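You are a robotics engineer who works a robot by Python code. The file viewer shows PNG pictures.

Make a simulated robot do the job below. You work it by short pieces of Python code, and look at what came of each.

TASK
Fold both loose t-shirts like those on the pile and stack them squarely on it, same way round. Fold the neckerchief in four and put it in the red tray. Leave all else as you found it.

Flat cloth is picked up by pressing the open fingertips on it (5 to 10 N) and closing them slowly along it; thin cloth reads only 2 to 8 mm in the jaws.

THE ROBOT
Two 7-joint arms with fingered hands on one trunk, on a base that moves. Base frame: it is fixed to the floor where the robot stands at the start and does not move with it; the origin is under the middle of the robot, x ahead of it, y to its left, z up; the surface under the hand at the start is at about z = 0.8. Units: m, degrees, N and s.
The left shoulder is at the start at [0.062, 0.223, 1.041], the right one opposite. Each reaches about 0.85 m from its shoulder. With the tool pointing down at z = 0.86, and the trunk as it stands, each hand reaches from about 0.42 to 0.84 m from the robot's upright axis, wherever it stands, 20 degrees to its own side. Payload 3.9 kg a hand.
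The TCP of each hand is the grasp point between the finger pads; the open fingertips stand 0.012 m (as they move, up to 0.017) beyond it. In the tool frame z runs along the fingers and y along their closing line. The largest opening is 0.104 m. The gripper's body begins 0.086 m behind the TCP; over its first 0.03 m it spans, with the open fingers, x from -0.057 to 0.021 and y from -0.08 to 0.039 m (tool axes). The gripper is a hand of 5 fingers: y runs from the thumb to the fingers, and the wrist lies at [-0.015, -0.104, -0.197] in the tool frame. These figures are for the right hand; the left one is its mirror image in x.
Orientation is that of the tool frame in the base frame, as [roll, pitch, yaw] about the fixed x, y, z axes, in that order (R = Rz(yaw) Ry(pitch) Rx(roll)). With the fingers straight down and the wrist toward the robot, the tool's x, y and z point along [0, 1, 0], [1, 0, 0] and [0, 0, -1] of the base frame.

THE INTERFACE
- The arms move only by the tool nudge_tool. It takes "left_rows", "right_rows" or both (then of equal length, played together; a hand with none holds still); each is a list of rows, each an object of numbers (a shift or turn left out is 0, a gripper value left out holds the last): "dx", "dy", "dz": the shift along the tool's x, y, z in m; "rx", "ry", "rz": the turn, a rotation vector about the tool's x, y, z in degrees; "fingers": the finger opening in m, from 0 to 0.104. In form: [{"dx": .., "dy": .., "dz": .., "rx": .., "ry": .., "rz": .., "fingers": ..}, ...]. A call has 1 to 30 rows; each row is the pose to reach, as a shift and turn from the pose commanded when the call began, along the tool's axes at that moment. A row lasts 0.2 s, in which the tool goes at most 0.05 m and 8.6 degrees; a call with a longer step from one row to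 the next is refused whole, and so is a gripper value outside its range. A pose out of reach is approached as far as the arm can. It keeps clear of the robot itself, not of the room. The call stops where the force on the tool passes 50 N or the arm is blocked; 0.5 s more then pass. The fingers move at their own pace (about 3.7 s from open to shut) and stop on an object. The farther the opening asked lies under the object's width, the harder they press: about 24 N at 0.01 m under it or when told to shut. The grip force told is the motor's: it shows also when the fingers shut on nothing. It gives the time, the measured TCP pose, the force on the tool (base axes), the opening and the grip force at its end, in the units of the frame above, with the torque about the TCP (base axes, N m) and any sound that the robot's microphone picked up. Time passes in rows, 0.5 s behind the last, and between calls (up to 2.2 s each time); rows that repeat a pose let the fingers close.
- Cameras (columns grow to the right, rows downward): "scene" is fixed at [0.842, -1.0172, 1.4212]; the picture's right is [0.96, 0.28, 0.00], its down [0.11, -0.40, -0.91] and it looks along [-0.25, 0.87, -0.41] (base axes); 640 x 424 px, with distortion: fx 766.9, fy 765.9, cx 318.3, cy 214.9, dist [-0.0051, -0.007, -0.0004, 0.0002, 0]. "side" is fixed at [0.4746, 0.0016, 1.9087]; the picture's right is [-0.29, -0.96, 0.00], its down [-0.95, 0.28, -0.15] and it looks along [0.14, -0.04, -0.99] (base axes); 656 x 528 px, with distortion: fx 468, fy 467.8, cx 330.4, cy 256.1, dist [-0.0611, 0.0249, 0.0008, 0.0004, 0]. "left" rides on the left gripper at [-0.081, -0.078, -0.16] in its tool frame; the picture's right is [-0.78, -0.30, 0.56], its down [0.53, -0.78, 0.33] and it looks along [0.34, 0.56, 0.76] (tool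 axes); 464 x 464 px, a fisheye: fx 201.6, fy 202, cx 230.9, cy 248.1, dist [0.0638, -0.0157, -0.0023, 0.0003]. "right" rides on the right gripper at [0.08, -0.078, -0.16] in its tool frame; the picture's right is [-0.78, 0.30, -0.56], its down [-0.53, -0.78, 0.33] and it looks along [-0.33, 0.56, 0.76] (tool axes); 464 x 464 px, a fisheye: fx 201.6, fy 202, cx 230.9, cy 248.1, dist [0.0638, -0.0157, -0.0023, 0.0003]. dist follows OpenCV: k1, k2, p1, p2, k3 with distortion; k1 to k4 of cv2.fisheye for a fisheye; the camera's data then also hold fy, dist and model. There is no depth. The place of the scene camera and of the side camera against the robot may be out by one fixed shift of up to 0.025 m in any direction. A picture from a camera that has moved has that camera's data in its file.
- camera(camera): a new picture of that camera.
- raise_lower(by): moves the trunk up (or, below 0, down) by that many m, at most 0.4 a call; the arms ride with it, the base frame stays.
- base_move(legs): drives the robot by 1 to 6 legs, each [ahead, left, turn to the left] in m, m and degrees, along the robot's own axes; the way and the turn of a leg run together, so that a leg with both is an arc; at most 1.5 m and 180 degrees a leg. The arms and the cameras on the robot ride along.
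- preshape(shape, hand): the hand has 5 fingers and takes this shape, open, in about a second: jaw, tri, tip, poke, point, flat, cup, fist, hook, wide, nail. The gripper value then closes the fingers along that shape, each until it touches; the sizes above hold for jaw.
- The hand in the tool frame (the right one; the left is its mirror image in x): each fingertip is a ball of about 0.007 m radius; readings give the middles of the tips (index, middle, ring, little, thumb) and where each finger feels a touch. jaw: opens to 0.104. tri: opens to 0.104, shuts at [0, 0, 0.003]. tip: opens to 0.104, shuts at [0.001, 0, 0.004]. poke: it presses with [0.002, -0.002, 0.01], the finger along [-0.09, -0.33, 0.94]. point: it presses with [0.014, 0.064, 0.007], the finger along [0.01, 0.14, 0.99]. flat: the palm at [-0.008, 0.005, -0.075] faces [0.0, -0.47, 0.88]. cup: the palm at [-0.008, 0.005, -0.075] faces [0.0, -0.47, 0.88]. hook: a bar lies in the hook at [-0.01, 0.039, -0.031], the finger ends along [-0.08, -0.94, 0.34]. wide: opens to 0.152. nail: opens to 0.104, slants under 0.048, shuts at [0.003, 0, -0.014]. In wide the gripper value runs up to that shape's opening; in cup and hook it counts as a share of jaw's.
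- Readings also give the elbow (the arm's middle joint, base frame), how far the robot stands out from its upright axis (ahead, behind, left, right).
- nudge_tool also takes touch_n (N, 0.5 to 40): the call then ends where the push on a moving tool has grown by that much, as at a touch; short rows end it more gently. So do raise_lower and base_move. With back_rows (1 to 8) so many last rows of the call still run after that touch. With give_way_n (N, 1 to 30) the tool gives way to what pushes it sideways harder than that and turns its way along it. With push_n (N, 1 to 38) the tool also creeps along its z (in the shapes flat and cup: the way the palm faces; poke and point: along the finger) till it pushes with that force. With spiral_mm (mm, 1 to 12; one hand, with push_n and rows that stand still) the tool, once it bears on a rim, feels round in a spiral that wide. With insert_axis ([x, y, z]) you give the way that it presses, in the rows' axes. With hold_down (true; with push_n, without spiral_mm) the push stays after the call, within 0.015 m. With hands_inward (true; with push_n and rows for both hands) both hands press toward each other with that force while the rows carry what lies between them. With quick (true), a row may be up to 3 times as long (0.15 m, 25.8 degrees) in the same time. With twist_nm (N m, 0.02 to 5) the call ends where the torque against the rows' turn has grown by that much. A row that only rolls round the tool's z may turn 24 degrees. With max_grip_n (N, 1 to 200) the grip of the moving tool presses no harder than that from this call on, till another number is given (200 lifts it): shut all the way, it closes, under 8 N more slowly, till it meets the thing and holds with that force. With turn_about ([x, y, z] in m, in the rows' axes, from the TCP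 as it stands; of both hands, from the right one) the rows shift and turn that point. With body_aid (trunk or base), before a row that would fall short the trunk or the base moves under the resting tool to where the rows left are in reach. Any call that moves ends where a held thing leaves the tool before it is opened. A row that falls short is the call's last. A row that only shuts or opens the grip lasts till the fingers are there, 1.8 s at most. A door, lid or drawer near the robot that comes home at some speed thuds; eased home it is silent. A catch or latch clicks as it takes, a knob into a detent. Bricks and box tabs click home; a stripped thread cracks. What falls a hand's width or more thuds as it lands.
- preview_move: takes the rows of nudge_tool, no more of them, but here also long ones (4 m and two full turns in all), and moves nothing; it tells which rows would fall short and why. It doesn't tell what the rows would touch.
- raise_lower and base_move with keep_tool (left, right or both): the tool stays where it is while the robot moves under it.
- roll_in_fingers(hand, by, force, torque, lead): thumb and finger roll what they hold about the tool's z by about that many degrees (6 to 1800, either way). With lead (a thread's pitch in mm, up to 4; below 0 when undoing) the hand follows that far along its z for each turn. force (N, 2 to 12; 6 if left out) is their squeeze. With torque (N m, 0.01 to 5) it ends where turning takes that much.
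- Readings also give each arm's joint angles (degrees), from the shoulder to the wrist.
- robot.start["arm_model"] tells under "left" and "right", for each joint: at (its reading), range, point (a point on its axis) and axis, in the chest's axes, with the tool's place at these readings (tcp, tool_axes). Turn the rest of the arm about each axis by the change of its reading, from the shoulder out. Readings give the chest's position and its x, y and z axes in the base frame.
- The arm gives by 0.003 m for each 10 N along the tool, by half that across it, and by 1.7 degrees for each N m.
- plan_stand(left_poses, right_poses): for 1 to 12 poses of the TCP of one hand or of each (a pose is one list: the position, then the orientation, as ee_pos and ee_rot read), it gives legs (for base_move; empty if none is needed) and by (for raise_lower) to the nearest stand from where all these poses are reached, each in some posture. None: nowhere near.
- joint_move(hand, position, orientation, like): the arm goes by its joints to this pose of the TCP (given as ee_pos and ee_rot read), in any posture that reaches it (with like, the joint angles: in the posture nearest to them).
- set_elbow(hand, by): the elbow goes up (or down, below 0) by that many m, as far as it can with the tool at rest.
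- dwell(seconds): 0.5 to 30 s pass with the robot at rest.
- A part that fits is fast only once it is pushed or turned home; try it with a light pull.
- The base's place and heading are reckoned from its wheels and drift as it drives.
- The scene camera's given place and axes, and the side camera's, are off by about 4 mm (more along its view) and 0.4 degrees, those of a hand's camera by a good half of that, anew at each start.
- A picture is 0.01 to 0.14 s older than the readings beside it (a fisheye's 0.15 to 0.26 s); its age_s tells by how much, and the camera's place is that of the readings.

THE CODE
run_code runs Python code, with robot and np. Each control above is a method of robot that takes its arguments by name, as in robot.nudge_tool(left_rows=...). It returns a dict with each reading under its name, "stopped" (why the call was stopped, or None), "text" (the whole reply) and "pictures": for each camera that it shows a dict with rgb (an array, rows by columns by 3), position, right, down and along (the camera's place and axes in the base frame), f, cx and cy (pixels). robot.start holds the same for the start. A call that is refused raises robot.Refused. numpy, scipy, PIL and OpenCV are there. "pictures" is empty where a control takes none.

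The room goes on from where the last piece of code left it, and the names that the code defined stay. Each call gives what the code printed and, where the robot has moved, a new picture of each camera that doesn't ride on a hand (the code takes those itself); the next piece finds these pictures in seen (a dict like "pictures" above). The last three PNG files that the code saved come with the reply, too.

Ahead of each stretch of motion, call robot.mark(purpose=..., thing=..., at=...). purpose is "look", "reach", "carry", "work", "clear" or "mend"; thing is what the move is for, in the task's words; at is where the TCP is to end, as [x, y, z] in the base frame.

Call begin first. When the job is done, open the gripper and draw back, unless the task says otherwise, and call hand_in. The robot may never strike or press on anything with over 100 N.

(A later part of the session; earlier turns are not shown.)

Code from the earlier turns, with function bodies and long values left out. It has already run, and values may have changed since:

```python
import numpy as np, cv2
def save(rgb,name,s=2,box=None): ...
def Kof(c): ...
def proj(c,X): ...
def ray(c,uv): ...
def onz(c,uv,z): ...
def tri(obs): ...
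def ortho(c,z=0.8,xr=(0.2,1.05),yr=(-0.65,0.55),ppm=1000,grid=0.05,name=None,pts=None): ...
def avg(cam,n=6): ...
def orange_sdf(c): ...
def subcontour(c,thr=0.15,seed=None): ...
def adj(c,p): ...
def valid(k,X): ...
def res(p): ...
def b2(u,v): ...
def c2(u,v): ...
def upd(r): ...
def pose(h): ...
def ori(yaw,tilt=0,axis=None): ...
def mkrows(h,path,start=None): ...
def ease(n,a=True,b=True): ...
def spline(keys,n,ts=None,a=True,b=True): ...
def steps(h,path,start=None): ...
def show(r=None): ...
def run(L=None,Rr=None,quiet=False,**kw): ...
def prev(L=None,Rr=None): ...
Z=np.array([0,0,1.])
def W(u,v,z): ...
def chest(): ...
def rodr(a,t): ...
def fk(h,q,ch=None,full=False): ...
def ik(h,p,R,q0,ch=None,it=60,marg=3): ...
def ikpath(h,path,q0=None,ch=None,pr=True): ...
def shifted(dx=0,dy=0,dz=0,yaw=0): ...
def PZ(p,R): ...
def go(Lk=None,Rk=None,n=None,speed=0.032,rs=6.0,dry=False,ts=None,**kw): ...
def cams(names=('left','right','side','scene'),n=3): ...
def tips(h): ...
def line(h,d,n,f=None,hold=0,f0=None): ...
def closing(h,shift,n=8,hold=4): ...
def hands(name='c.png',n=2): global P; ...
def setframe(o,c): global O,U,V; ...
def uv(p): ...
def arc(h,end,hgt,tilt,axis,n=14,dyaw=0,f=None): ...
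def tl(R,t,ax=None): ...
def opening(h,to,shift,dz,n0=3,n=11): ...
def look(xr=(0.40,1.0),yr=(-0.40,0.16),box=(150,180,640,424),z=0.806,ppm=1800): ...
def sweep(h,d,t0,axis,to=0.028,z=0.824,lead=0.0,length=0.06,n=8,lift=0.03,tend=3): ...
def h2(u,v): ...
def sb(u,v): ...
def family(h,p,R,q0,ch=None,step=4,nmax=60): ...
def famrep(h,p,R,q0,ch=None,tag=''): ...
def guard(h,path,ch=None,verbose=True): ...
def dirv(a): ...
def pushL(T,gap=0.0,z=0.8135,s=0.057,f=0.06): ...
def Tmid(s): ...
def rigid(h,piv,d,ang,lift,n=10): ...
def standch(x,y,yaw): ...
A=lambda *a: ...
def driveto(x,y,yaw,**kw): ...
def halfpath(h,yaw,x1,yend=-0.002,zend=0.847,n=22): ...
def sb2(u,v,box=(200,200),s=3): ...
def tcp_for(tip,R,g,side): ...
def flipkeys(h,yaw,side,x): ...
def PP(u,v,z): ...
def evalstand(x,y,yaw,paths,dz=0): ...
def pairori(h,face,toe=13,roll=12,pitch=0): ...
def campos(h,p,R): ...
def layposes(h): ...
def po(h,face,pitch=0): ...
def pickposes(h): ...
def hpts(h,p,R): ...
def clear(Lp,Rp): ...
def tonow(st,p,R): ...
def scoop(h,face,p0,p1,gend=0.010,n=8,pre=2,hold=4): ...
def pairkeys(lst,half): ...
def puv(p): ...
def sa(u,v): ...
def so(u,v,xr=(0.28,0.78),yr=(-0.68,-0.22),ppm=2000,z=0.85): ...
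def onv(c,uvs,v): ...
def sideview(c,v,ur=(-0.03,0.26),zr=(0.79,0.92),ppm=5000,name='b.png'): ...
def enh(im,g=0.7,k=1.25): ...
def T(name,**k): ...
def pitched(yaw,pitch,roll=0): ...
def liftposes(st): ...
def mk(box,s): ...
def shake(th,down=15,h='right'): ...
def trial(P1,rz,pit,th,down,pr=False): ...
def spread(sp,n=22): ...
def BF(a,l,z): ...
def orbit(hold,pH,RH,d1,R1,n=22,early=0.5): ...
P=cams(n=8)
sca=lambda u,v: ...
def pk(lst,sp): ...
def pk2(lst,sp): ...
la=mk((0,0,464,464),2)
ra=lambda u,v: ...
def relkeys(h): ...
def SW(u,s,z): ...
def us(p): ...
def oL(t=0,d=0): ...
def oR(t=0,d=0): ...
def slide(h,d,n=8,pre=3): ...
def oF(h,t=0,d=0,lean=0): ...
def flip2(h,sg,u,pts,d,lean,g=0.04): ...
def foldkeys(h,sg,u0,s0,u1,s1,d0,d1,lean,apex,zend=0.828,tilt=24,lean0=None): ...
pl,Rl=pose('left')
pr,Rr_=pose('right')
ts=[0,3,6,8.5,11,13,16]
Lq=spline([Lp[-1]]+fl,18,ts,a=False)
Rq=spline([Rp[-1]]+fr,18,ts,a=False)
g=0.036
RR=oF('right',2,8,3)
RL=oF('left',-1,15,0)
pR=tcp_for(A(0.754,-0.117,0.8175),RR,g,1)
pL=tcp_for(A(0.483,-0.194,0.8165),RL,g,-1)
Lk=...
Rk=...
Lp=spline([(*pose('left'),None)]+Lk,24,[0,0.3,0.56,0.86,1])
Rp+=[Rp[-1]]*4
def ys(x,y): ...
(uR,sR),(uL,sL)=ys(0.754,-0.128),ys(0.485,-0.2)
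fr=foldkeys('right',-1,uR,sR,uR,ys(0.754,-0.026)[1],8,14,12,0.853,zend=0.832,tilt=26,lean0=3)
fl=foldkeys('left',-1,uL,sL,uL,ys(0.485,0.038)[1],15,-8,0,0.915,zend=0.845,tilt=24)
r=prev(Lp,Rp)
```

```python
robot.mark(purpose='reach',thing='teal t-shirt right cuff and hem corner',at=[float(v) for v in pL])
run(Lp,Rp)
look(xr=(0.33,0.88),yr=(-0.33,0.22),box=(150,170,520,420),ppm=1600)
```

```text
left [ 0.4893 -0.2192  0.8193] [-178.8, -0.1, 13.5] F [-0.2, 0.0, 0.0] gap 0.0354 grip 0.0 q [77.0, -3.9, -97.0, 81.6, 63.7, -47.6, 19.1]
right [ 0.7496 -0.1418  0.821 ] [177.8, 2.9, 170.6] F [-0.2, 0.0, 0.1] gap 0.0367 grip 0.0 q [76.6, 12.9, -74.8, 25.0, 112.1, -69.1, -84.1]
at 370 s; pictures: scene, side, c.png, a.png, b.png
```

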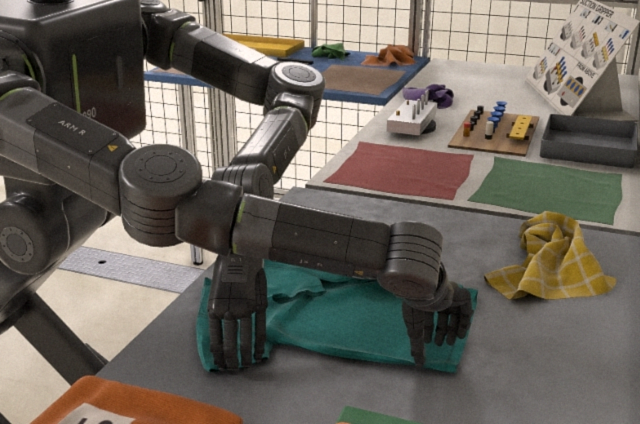

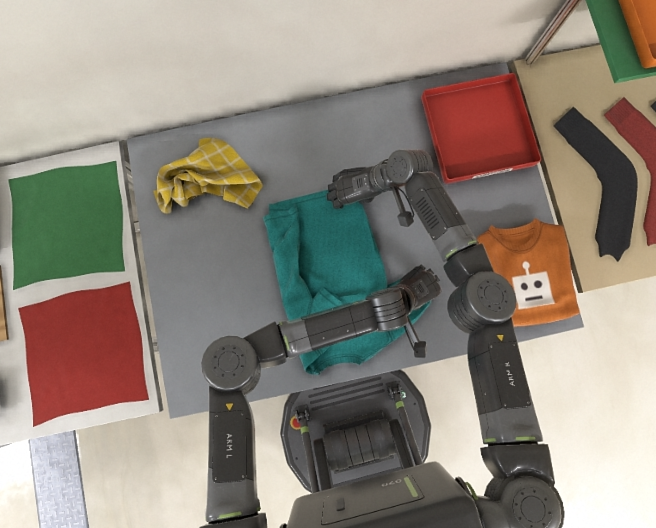

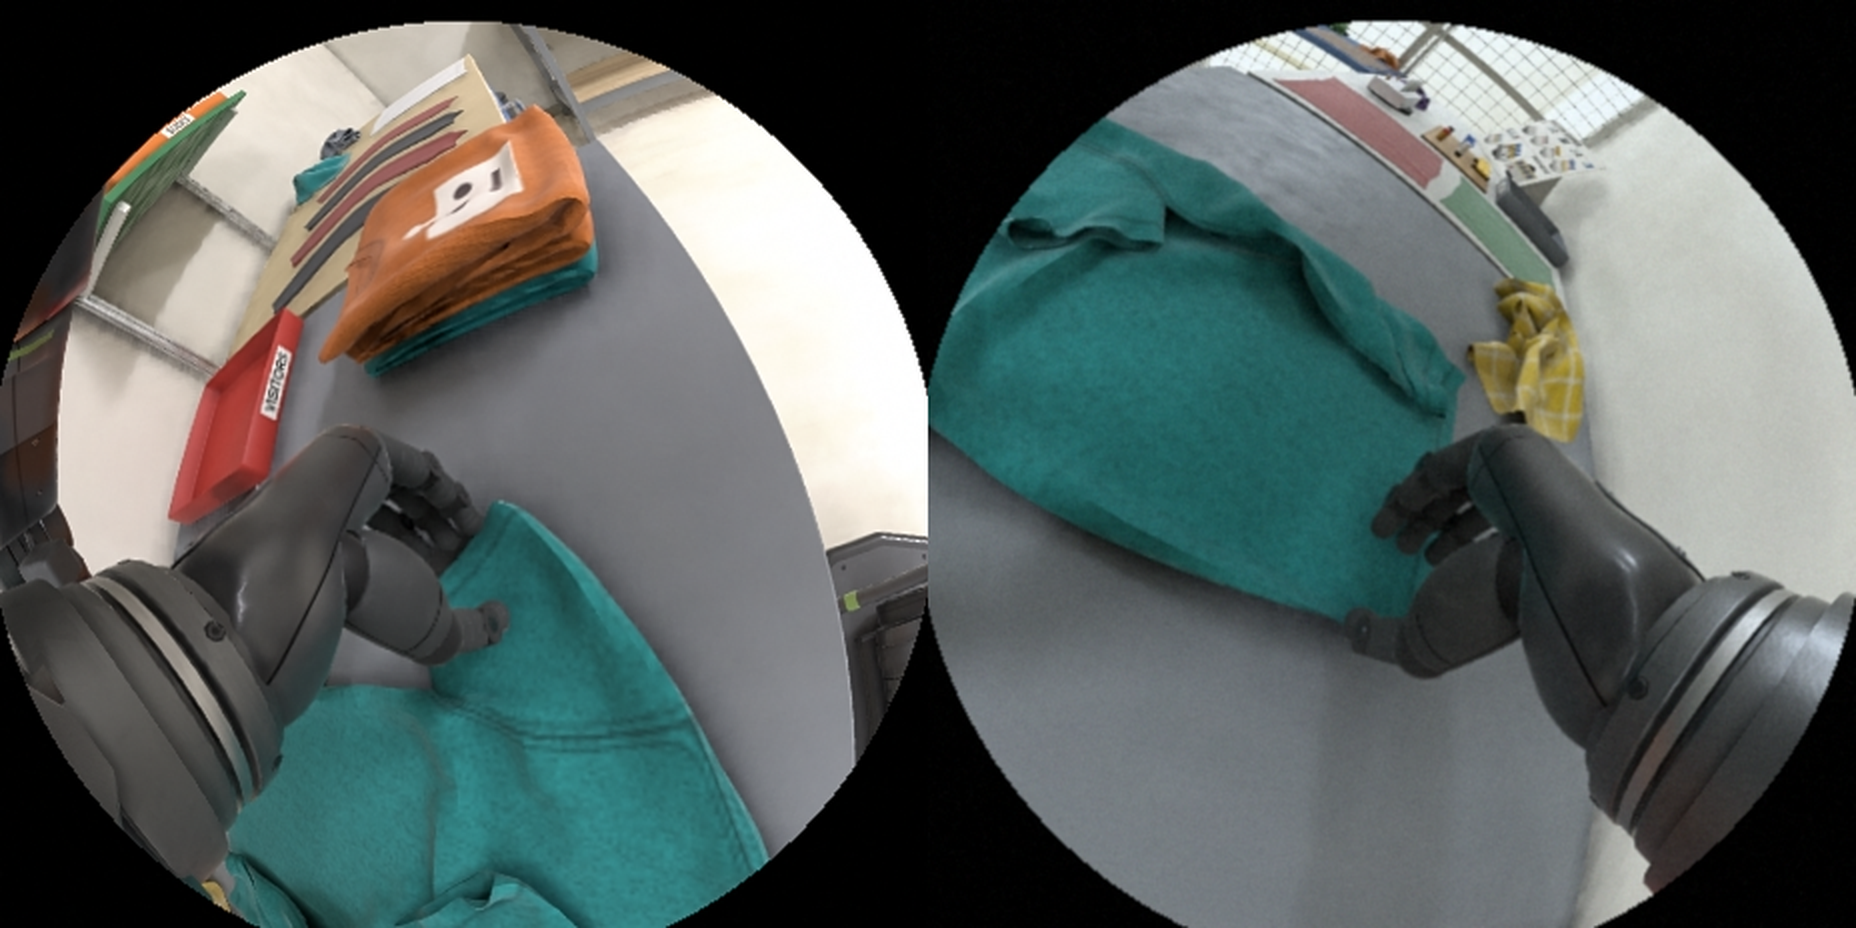

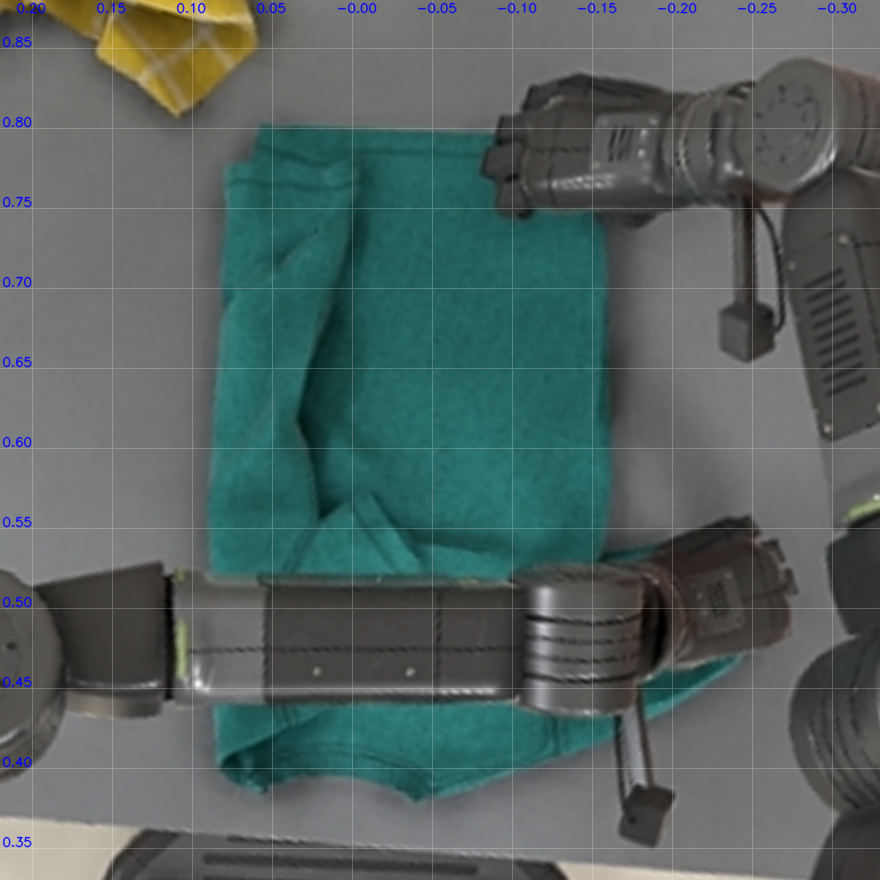

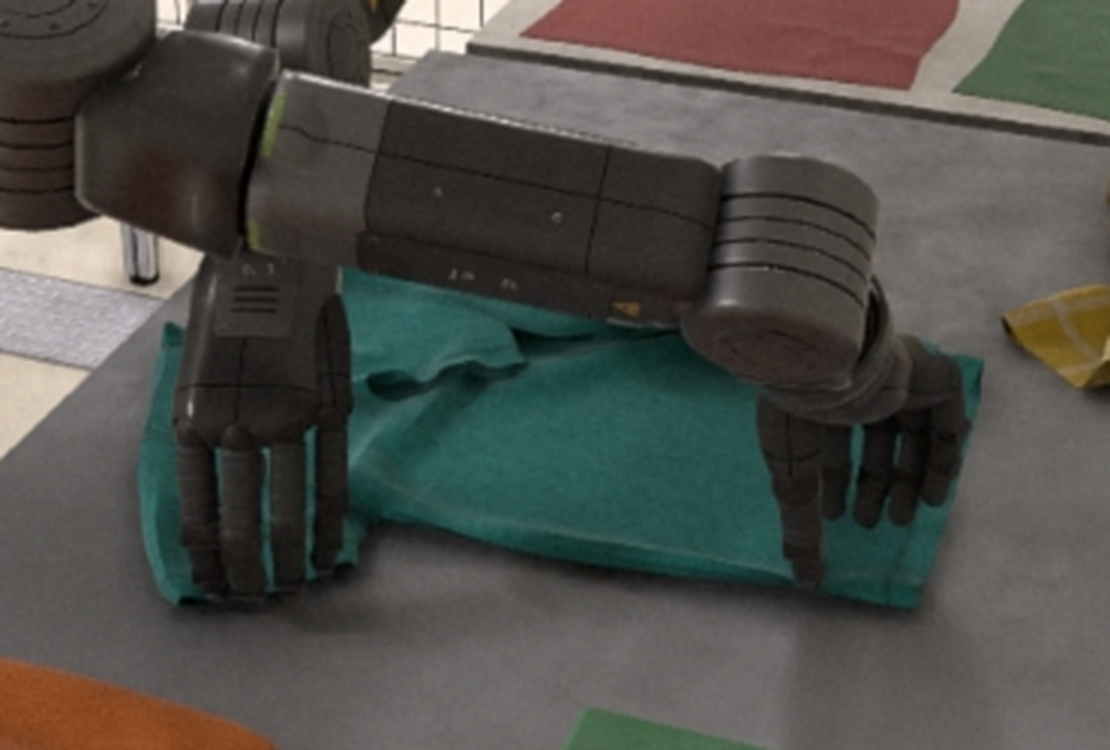

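```python
robot.mark(purpose='work',thing='teal t-shirt right side (pinch)',at=[0.75,-0.127,0.813])
def dn(path,dz,n=2): return [(p-Z*dz*min(1,(i+1)/n),R,f) for i,(p,R,f) in enumerate(path)]
hl=[(*pose('left'),None)]*4; hr=[(*pose('right'),None)]*4
r=run(dn(hl+closing('left',-0.018,8,3),0.001),dn(hr+closing('right',0.015,8,3),0.003),push_n=7,max_grip_n=12)
look(xr=(0.33,0.88),yr=(-0.33,0.22),box=(170,270,490,400),ppm=1600)
```

```text
left [ 0.4846 -0.204   0.8114] [-179.4, 0.0, 13.5] F [0.5, -2.2, 8.2] gap 0.0117 grip 12.3 q [75.8, -0.9, -97.5, 85.0, 61.4, -46.8, 20.3]
right [ 0.7529 -0.1269  0.812 ] [177.4, 3.0, 170.6] F [-0.7, -2.0, 7.6] gap 0.0104 grip 12.2 q [76.7, 7.2, -73.4, 15.5, 112.1, -69.7, -88.5]
  > left_touch: [[-0.0095, 0.0112, 0.0108], -, -, -, -]
at 374 s; pictures: scene, side, c.png, a.png, b.png
```

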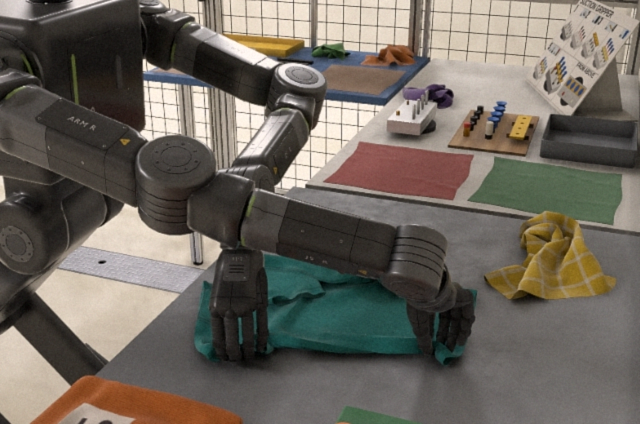

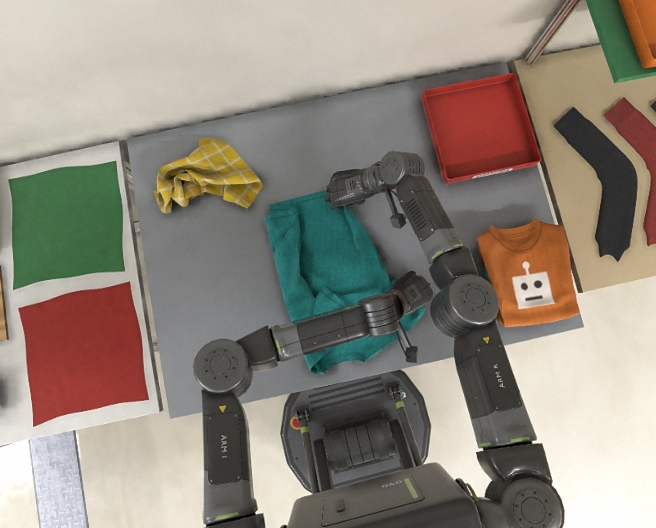

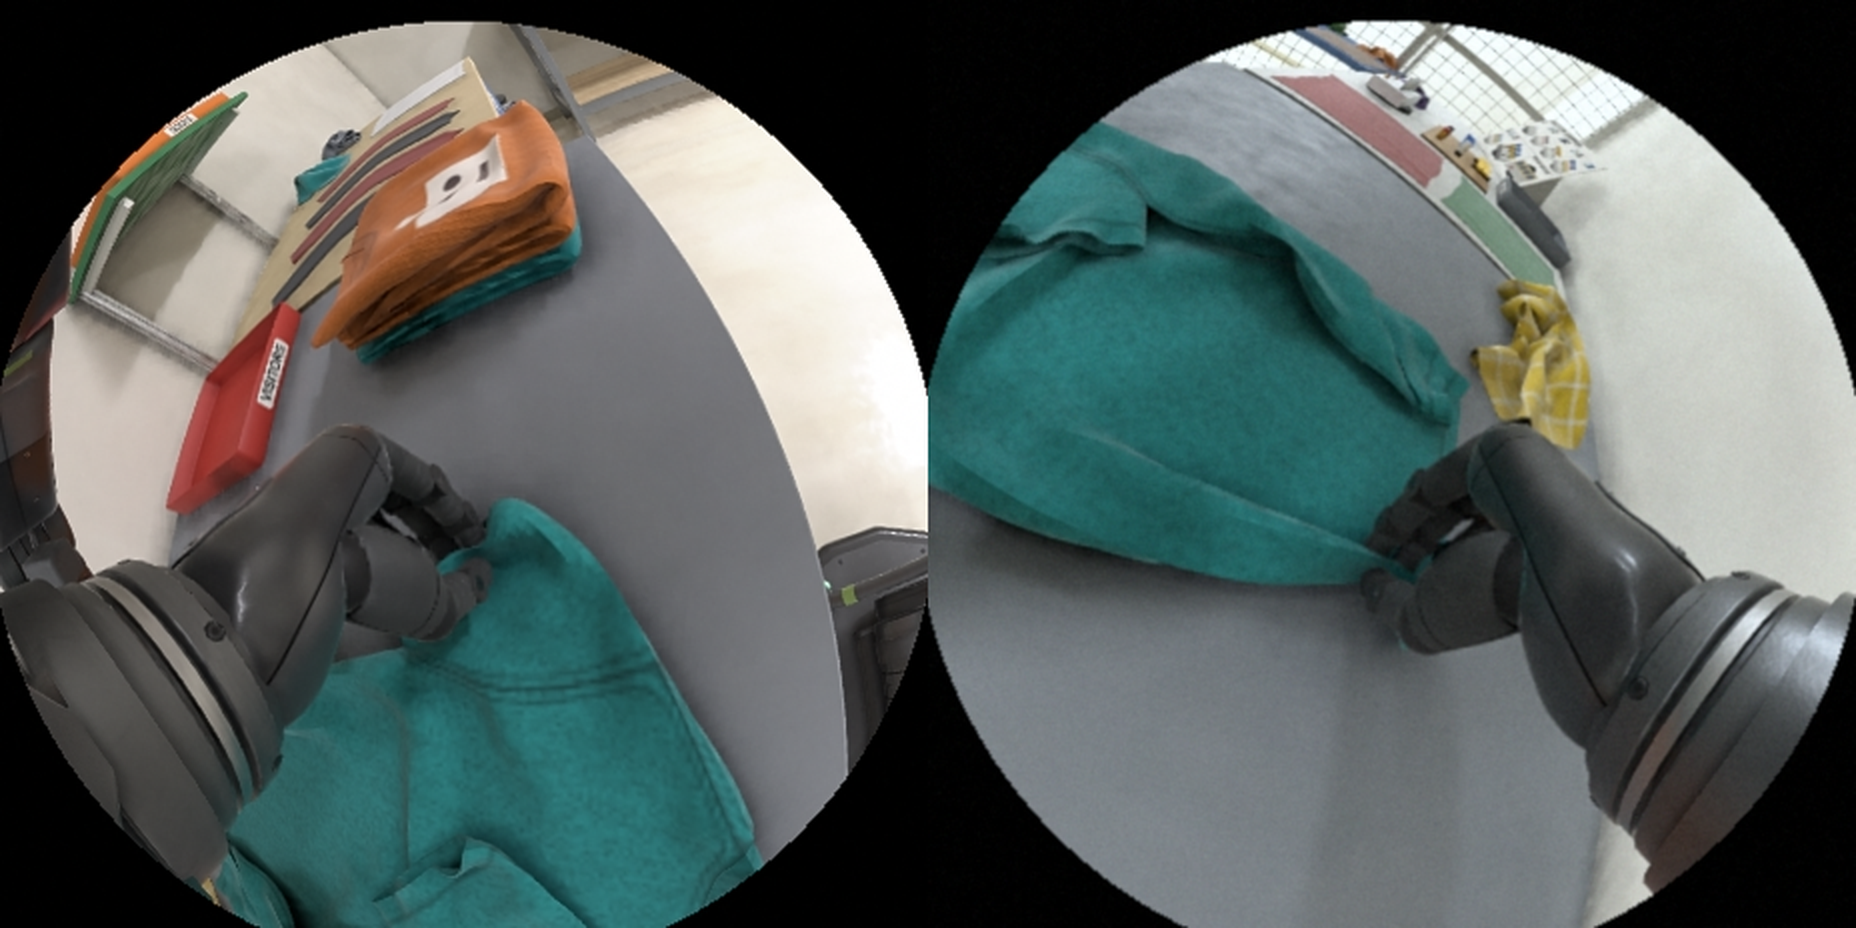

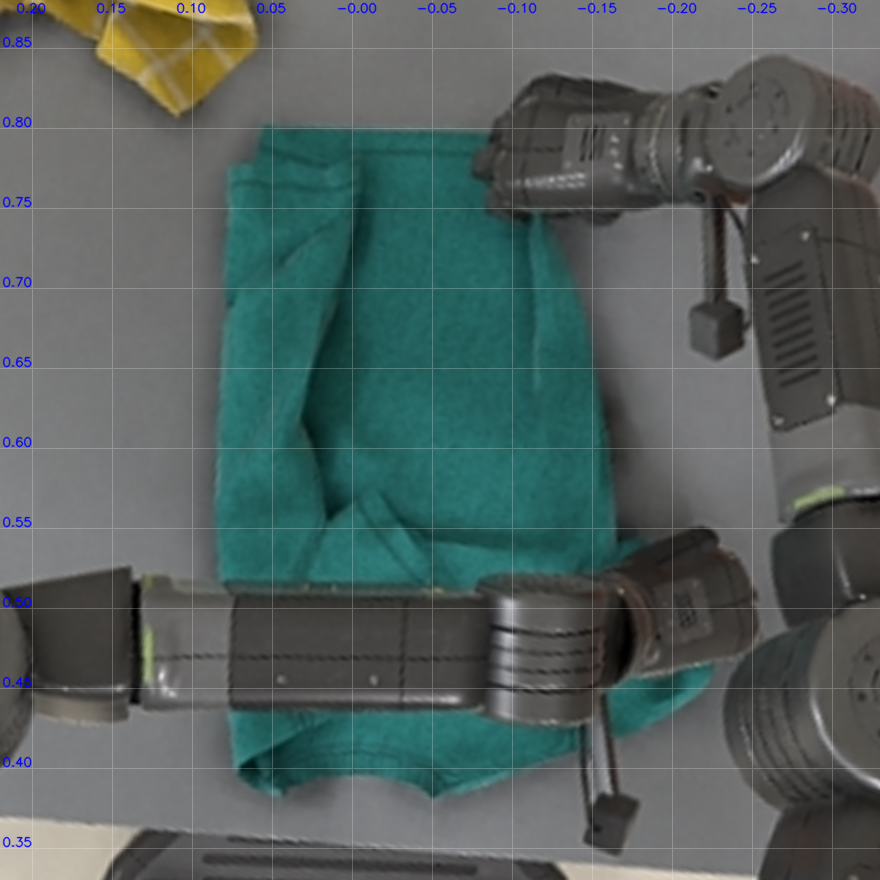

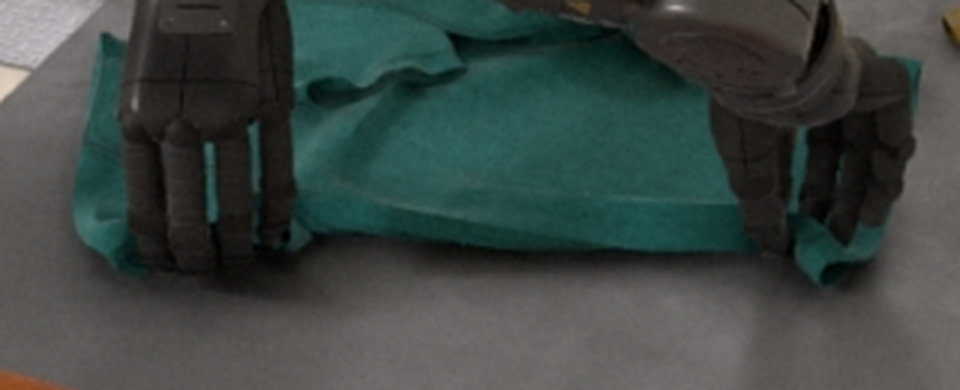

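```python
(uL,sL),(uR,sR)=us(pose('left')[0]),us(pose('right')[0])
fr=foldkeys('right',-1,uR,sR,uR-0.002,ys(0.752,-0.031)[1],8,14,13,0.853,zend=0.832,tilt=26,lean0=4)
fl=foldkeys('left',-1,uL,sL,uL+0.002,ys(0.487,0.032)[1],15,-8,0,0.915,zend=0.845,tilt=24)
ts=[0,0.22,0.52,0.82,1]
Lp=spline([(*pose('left'),None)]+fl,19,ts); Rp=spline([(*pose('right'),None)]+fr,19,ts)
guard('left',Lp); guard('right',Rp); print(clear(Lp,Rp).min()); r=prev(Lp,Rp)
if 'every row' in r['text'] and clear(Lp,Rp).min()>0.02:
    robot.mark(purpose='work',thing='teal t-shirt right side (fold)',at=[float(v) for v in Lp[-1][0]])
    run(Lp,Rp,max_grip_n=12)
    look(xr=(0.33,0.88),yr=(-0.25,0.25),box=(170,200,520,400),ppm=1600)
```

```text
left margins [ 88  22  50  33  44  68 104] elbow z>=1.03 wrist z>=0.98 err 0.000 end q [ 60  46 -78 103 120 -44 -68]
right margins [85 18 53 11 52 45 83] elbow z>=1.08 wrist z>=1.01 err 0.000 end q [ 83  -5 -94  29  89 -61 -45]
0.07
every row is in reach
left fingertips at the last pose, as now bent (base frame): [[0.485, 0.023, 0.844], [0.502, 0.022, 0.844], [0.52, 0.022, 0.846], [0.535, 0.023, 0.857], [0.493, 0.037, 0.841]]
right fingertips at the last pose, as now bent (base frame): [[0.751, -0.023, 0.821], [0.767, -0.026, 0.824], [0.782, -0.032, 0.831], [0.795, -0.029, 0.845], [0.75, -0.036, 0.83]]
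left [0.4937 0.0345 0.8418] [156.6, 0.0, -9.3] F [0.0, 0.0, -0.2] gap 0.0047 grip 12.4 q [59.4, 46.0, -78.4, 103.3, 118.4, -43.4, -67.1]
right [ 0.753  -0.0306  0.8277] [-157.3, 12.5, 164.3] F [-0.5, -0.2, -0.1] gap 0.0068 grip 12.0 q [82.5, -2.9, -91.8, 32.0, 86.1, -61.5, -43.7]
at 379 s; pictures: scene, side, c.png, a.png, b.png
```

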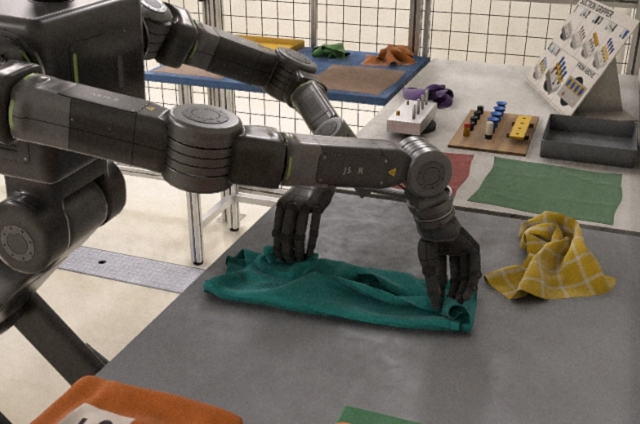

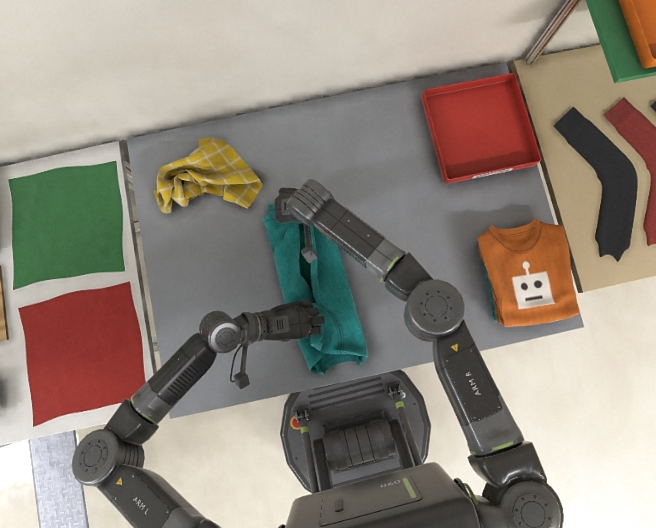

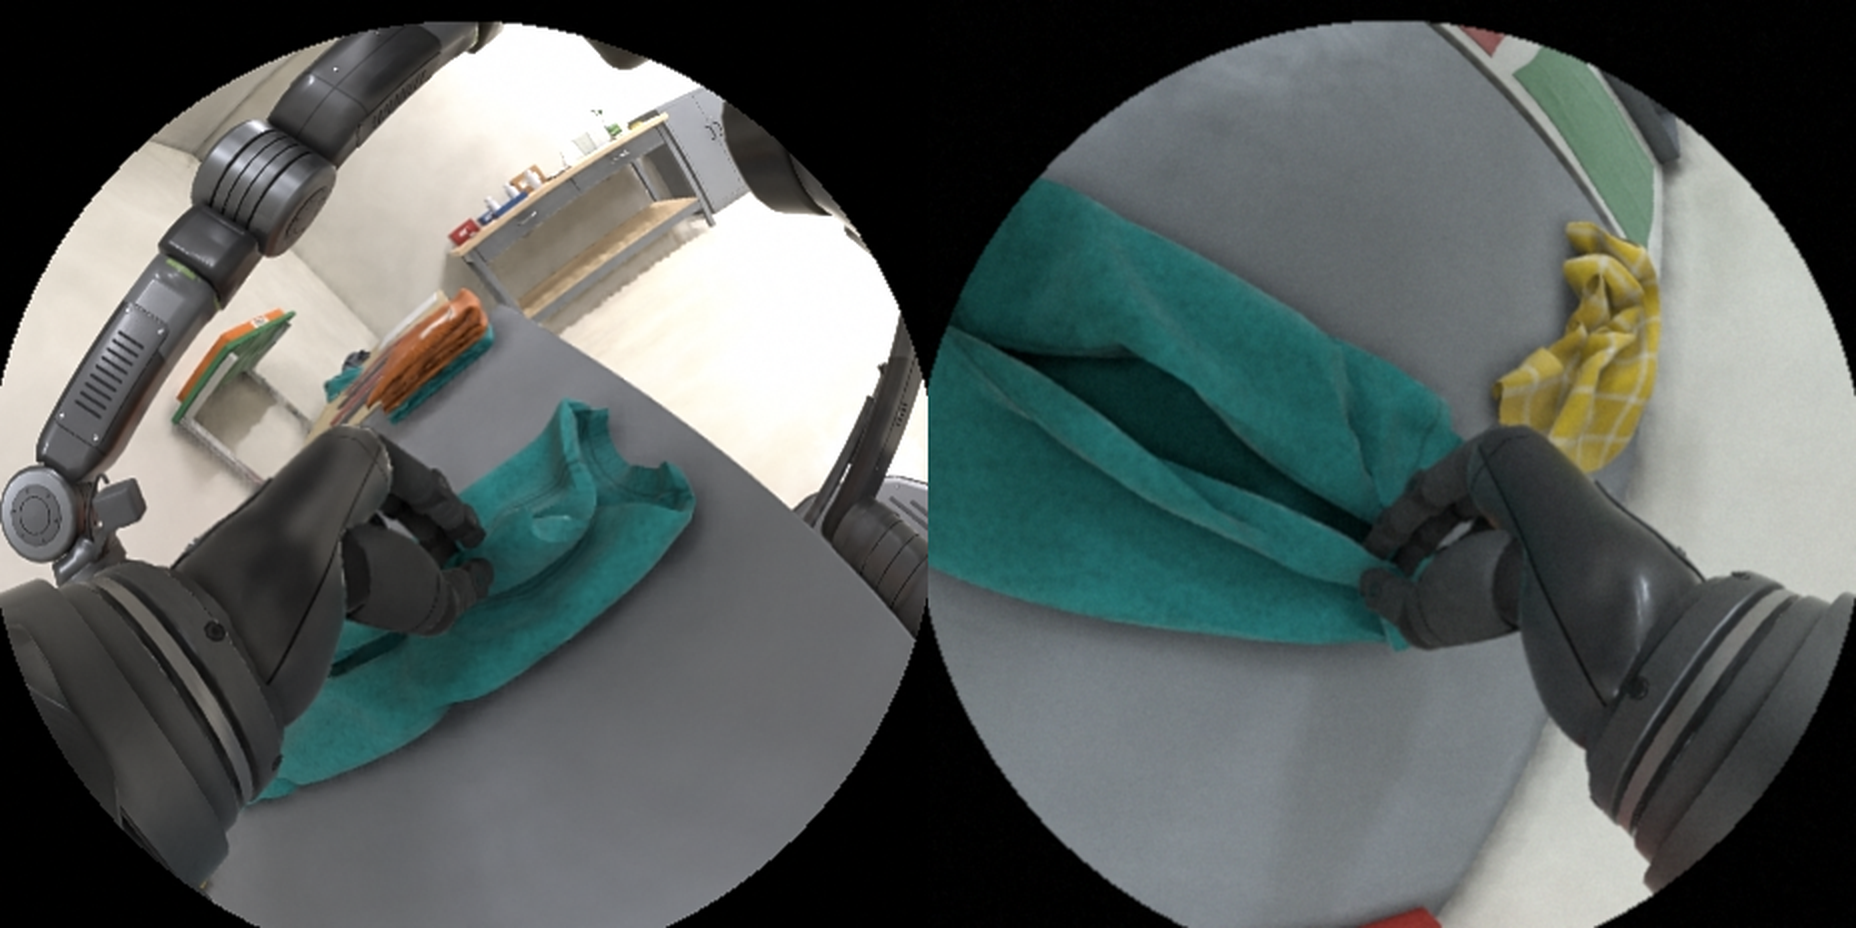

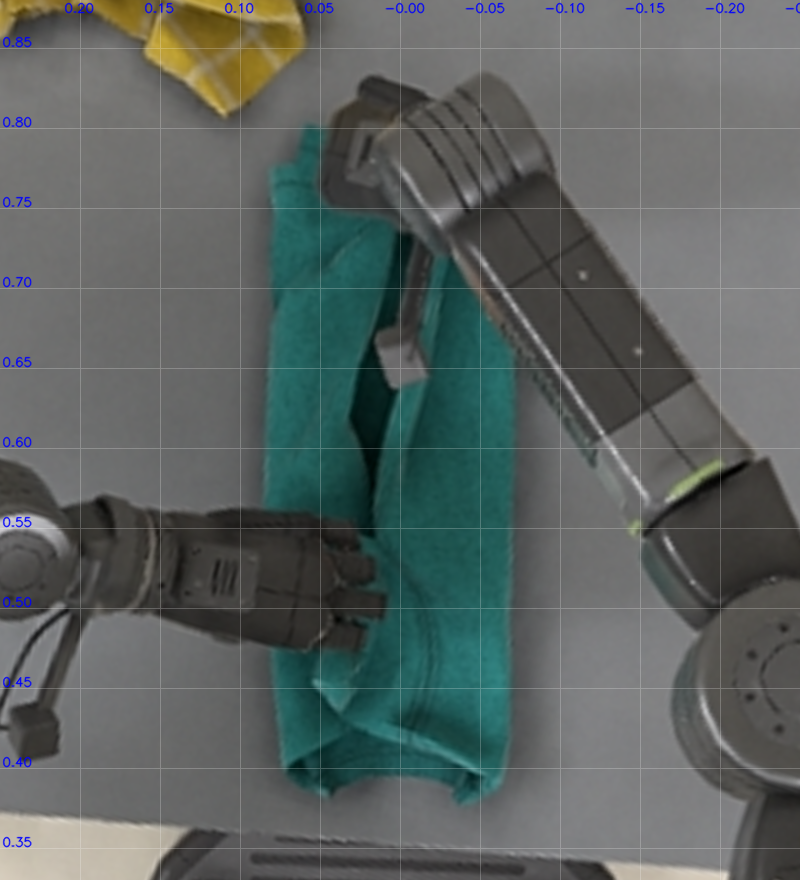

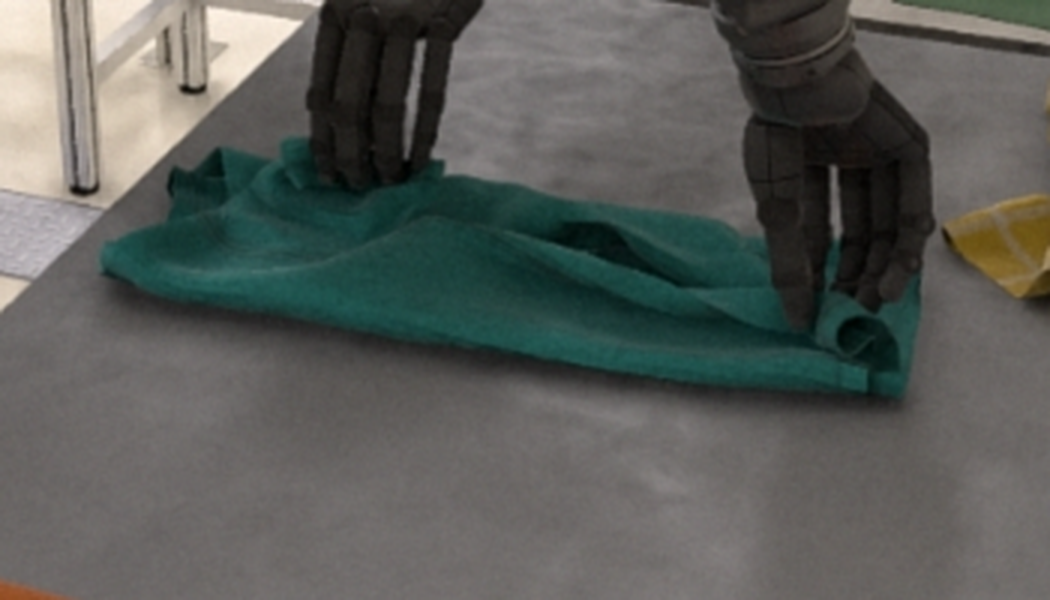

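```python
for nm,q in [('o1',(1395,648)),('o2',(1300,645)),('o3',(1150,628)),('o4',(1000,595))]:
    print(nm,np.round(onz(P['right'],ra(*q),0.810)[0],3))
sca=mk((170,200,520,400),3)
for nm,q in [('hemR',(905,397)),('hemR2',(865,390)),('m1',(650,375)),('m2',(400,338)),('sh',(105,272))]:
    print(nm,np.round(onz(P['scene'],sca(*q),0.803)[0],3))
save(enh(P['left']['rgb']),'a.png',5,(120,170,380,420))
save(enh(P['scene']['rgb']),'c.png',6,(195,230,490,345))
```

```text
o1 [ 0.791 -0.076  0.81 ]
o2 [ 0.731 -0.079  0.81 ]
o3 [ 0.658 -0.081  0.81 ]
o4 [ 0.592 -0.083  0.81 ]
hemR [ 0.8   -0.036  0.803]
hemR2 [ 0.781 -0.035  0.803]
m1 [ 0.677 -0.05   0.803]
m2 [ 0.548 -0.051  0.803]
sh [ 0.378 -0.03   0.803]
at 379 s; pictures: a.png, c.png
```

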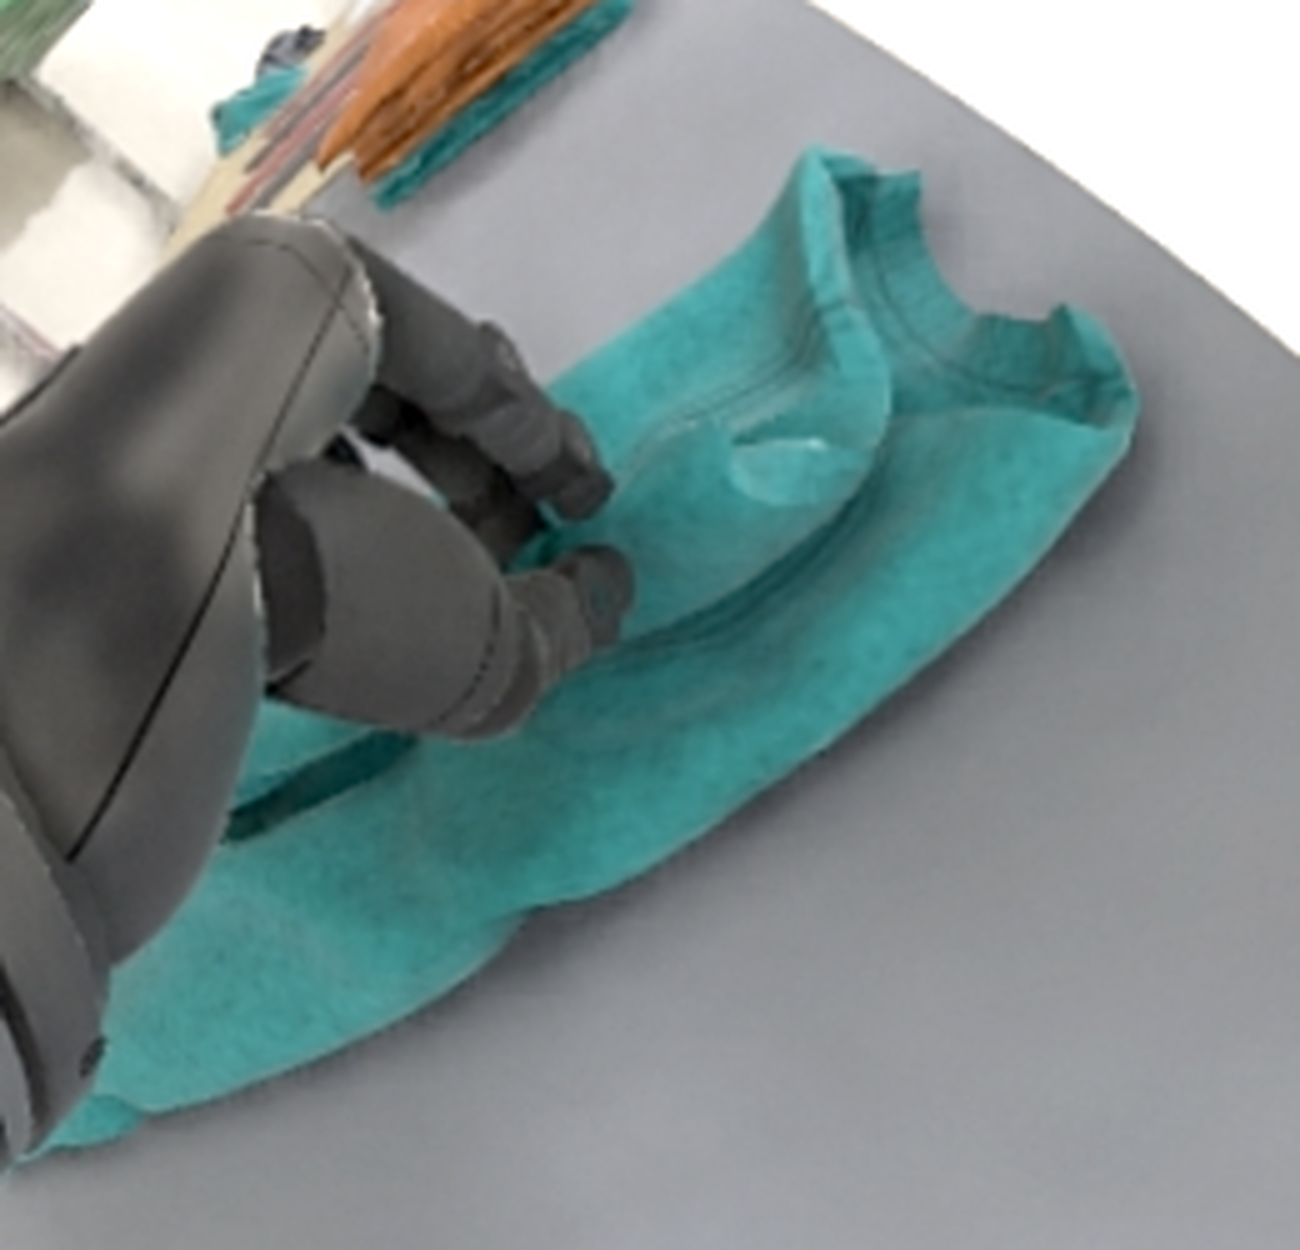

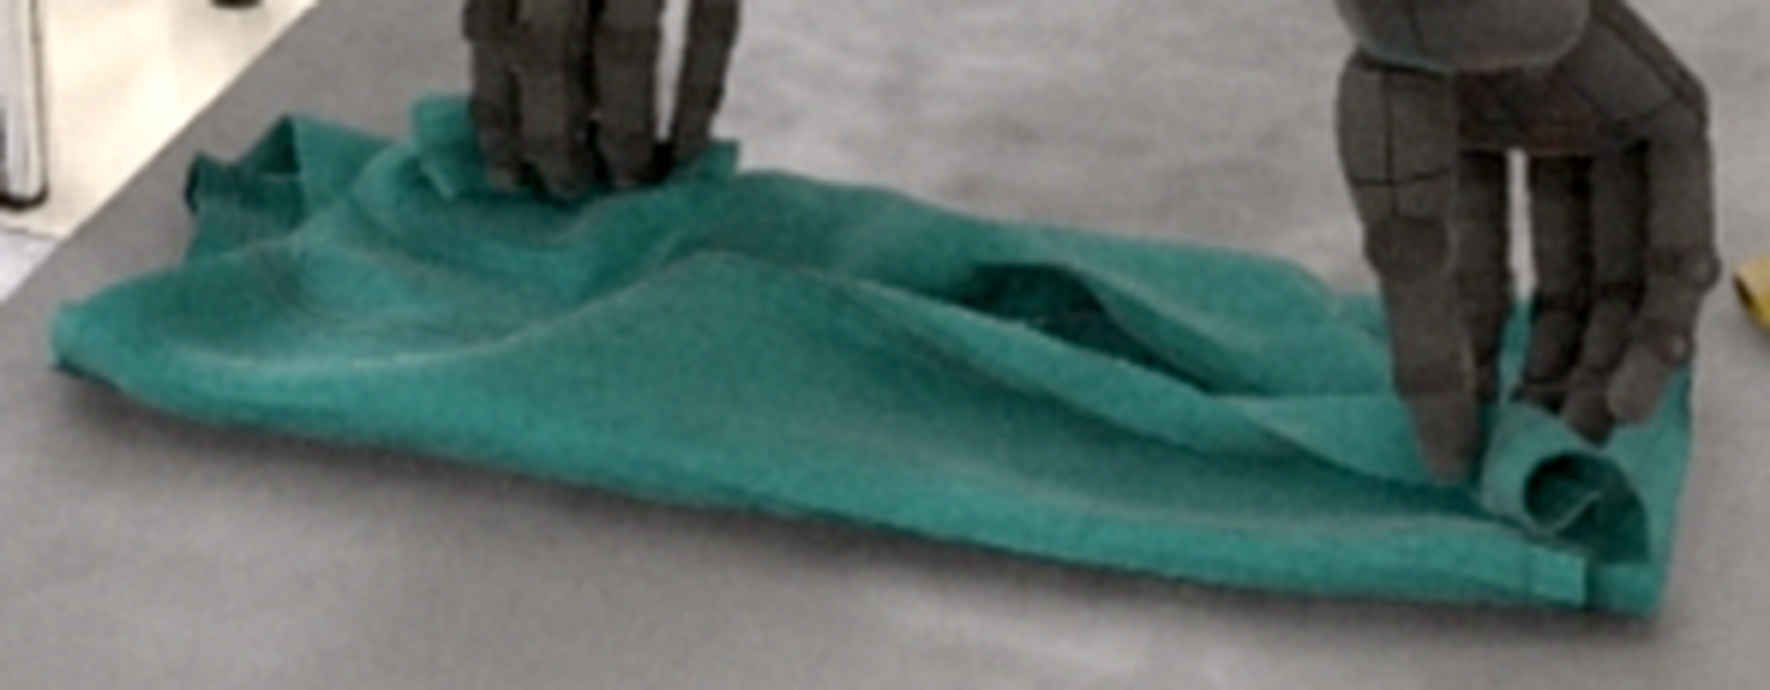

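```python
robot.mark(purpose='work',thing='teal t-shirt right side (set fold width)',at=[0.494,0.002,0.842])
Lp=slide('left',A(-0.002,-0.033,0.0),6,0); Rp=slide('right',A(0.002,-0.012,0.001),6,0)
run(Lp,Rp,max_grip_n=12)
look(xr=(0.33,0.88),yr=(-0.25,0.25),box=(170,200,520,400),ppm=1600)
```

```text
left [0.491  0.0012 0.8419] [156.6, 0.0, -9.3] F [-0.2, 0.0, -0.4] gap 0.0047 grip 12.3 q [60.5, 41.4, -79.9, 102.8, 114.4, -40.8, -62.0]
right [ 0.7552 -0.0422  0.8295] [-157.3, 12.5, 164.3] F [-0.9, 0.1, 0.1] gap 0.0068 grip 12.3 q [82.6, -1.4, -91.3, 33.0, 86.1, -61.8, -44.3]
at 381 s; pictures: scene, side, c.png, a.png, b.png
```

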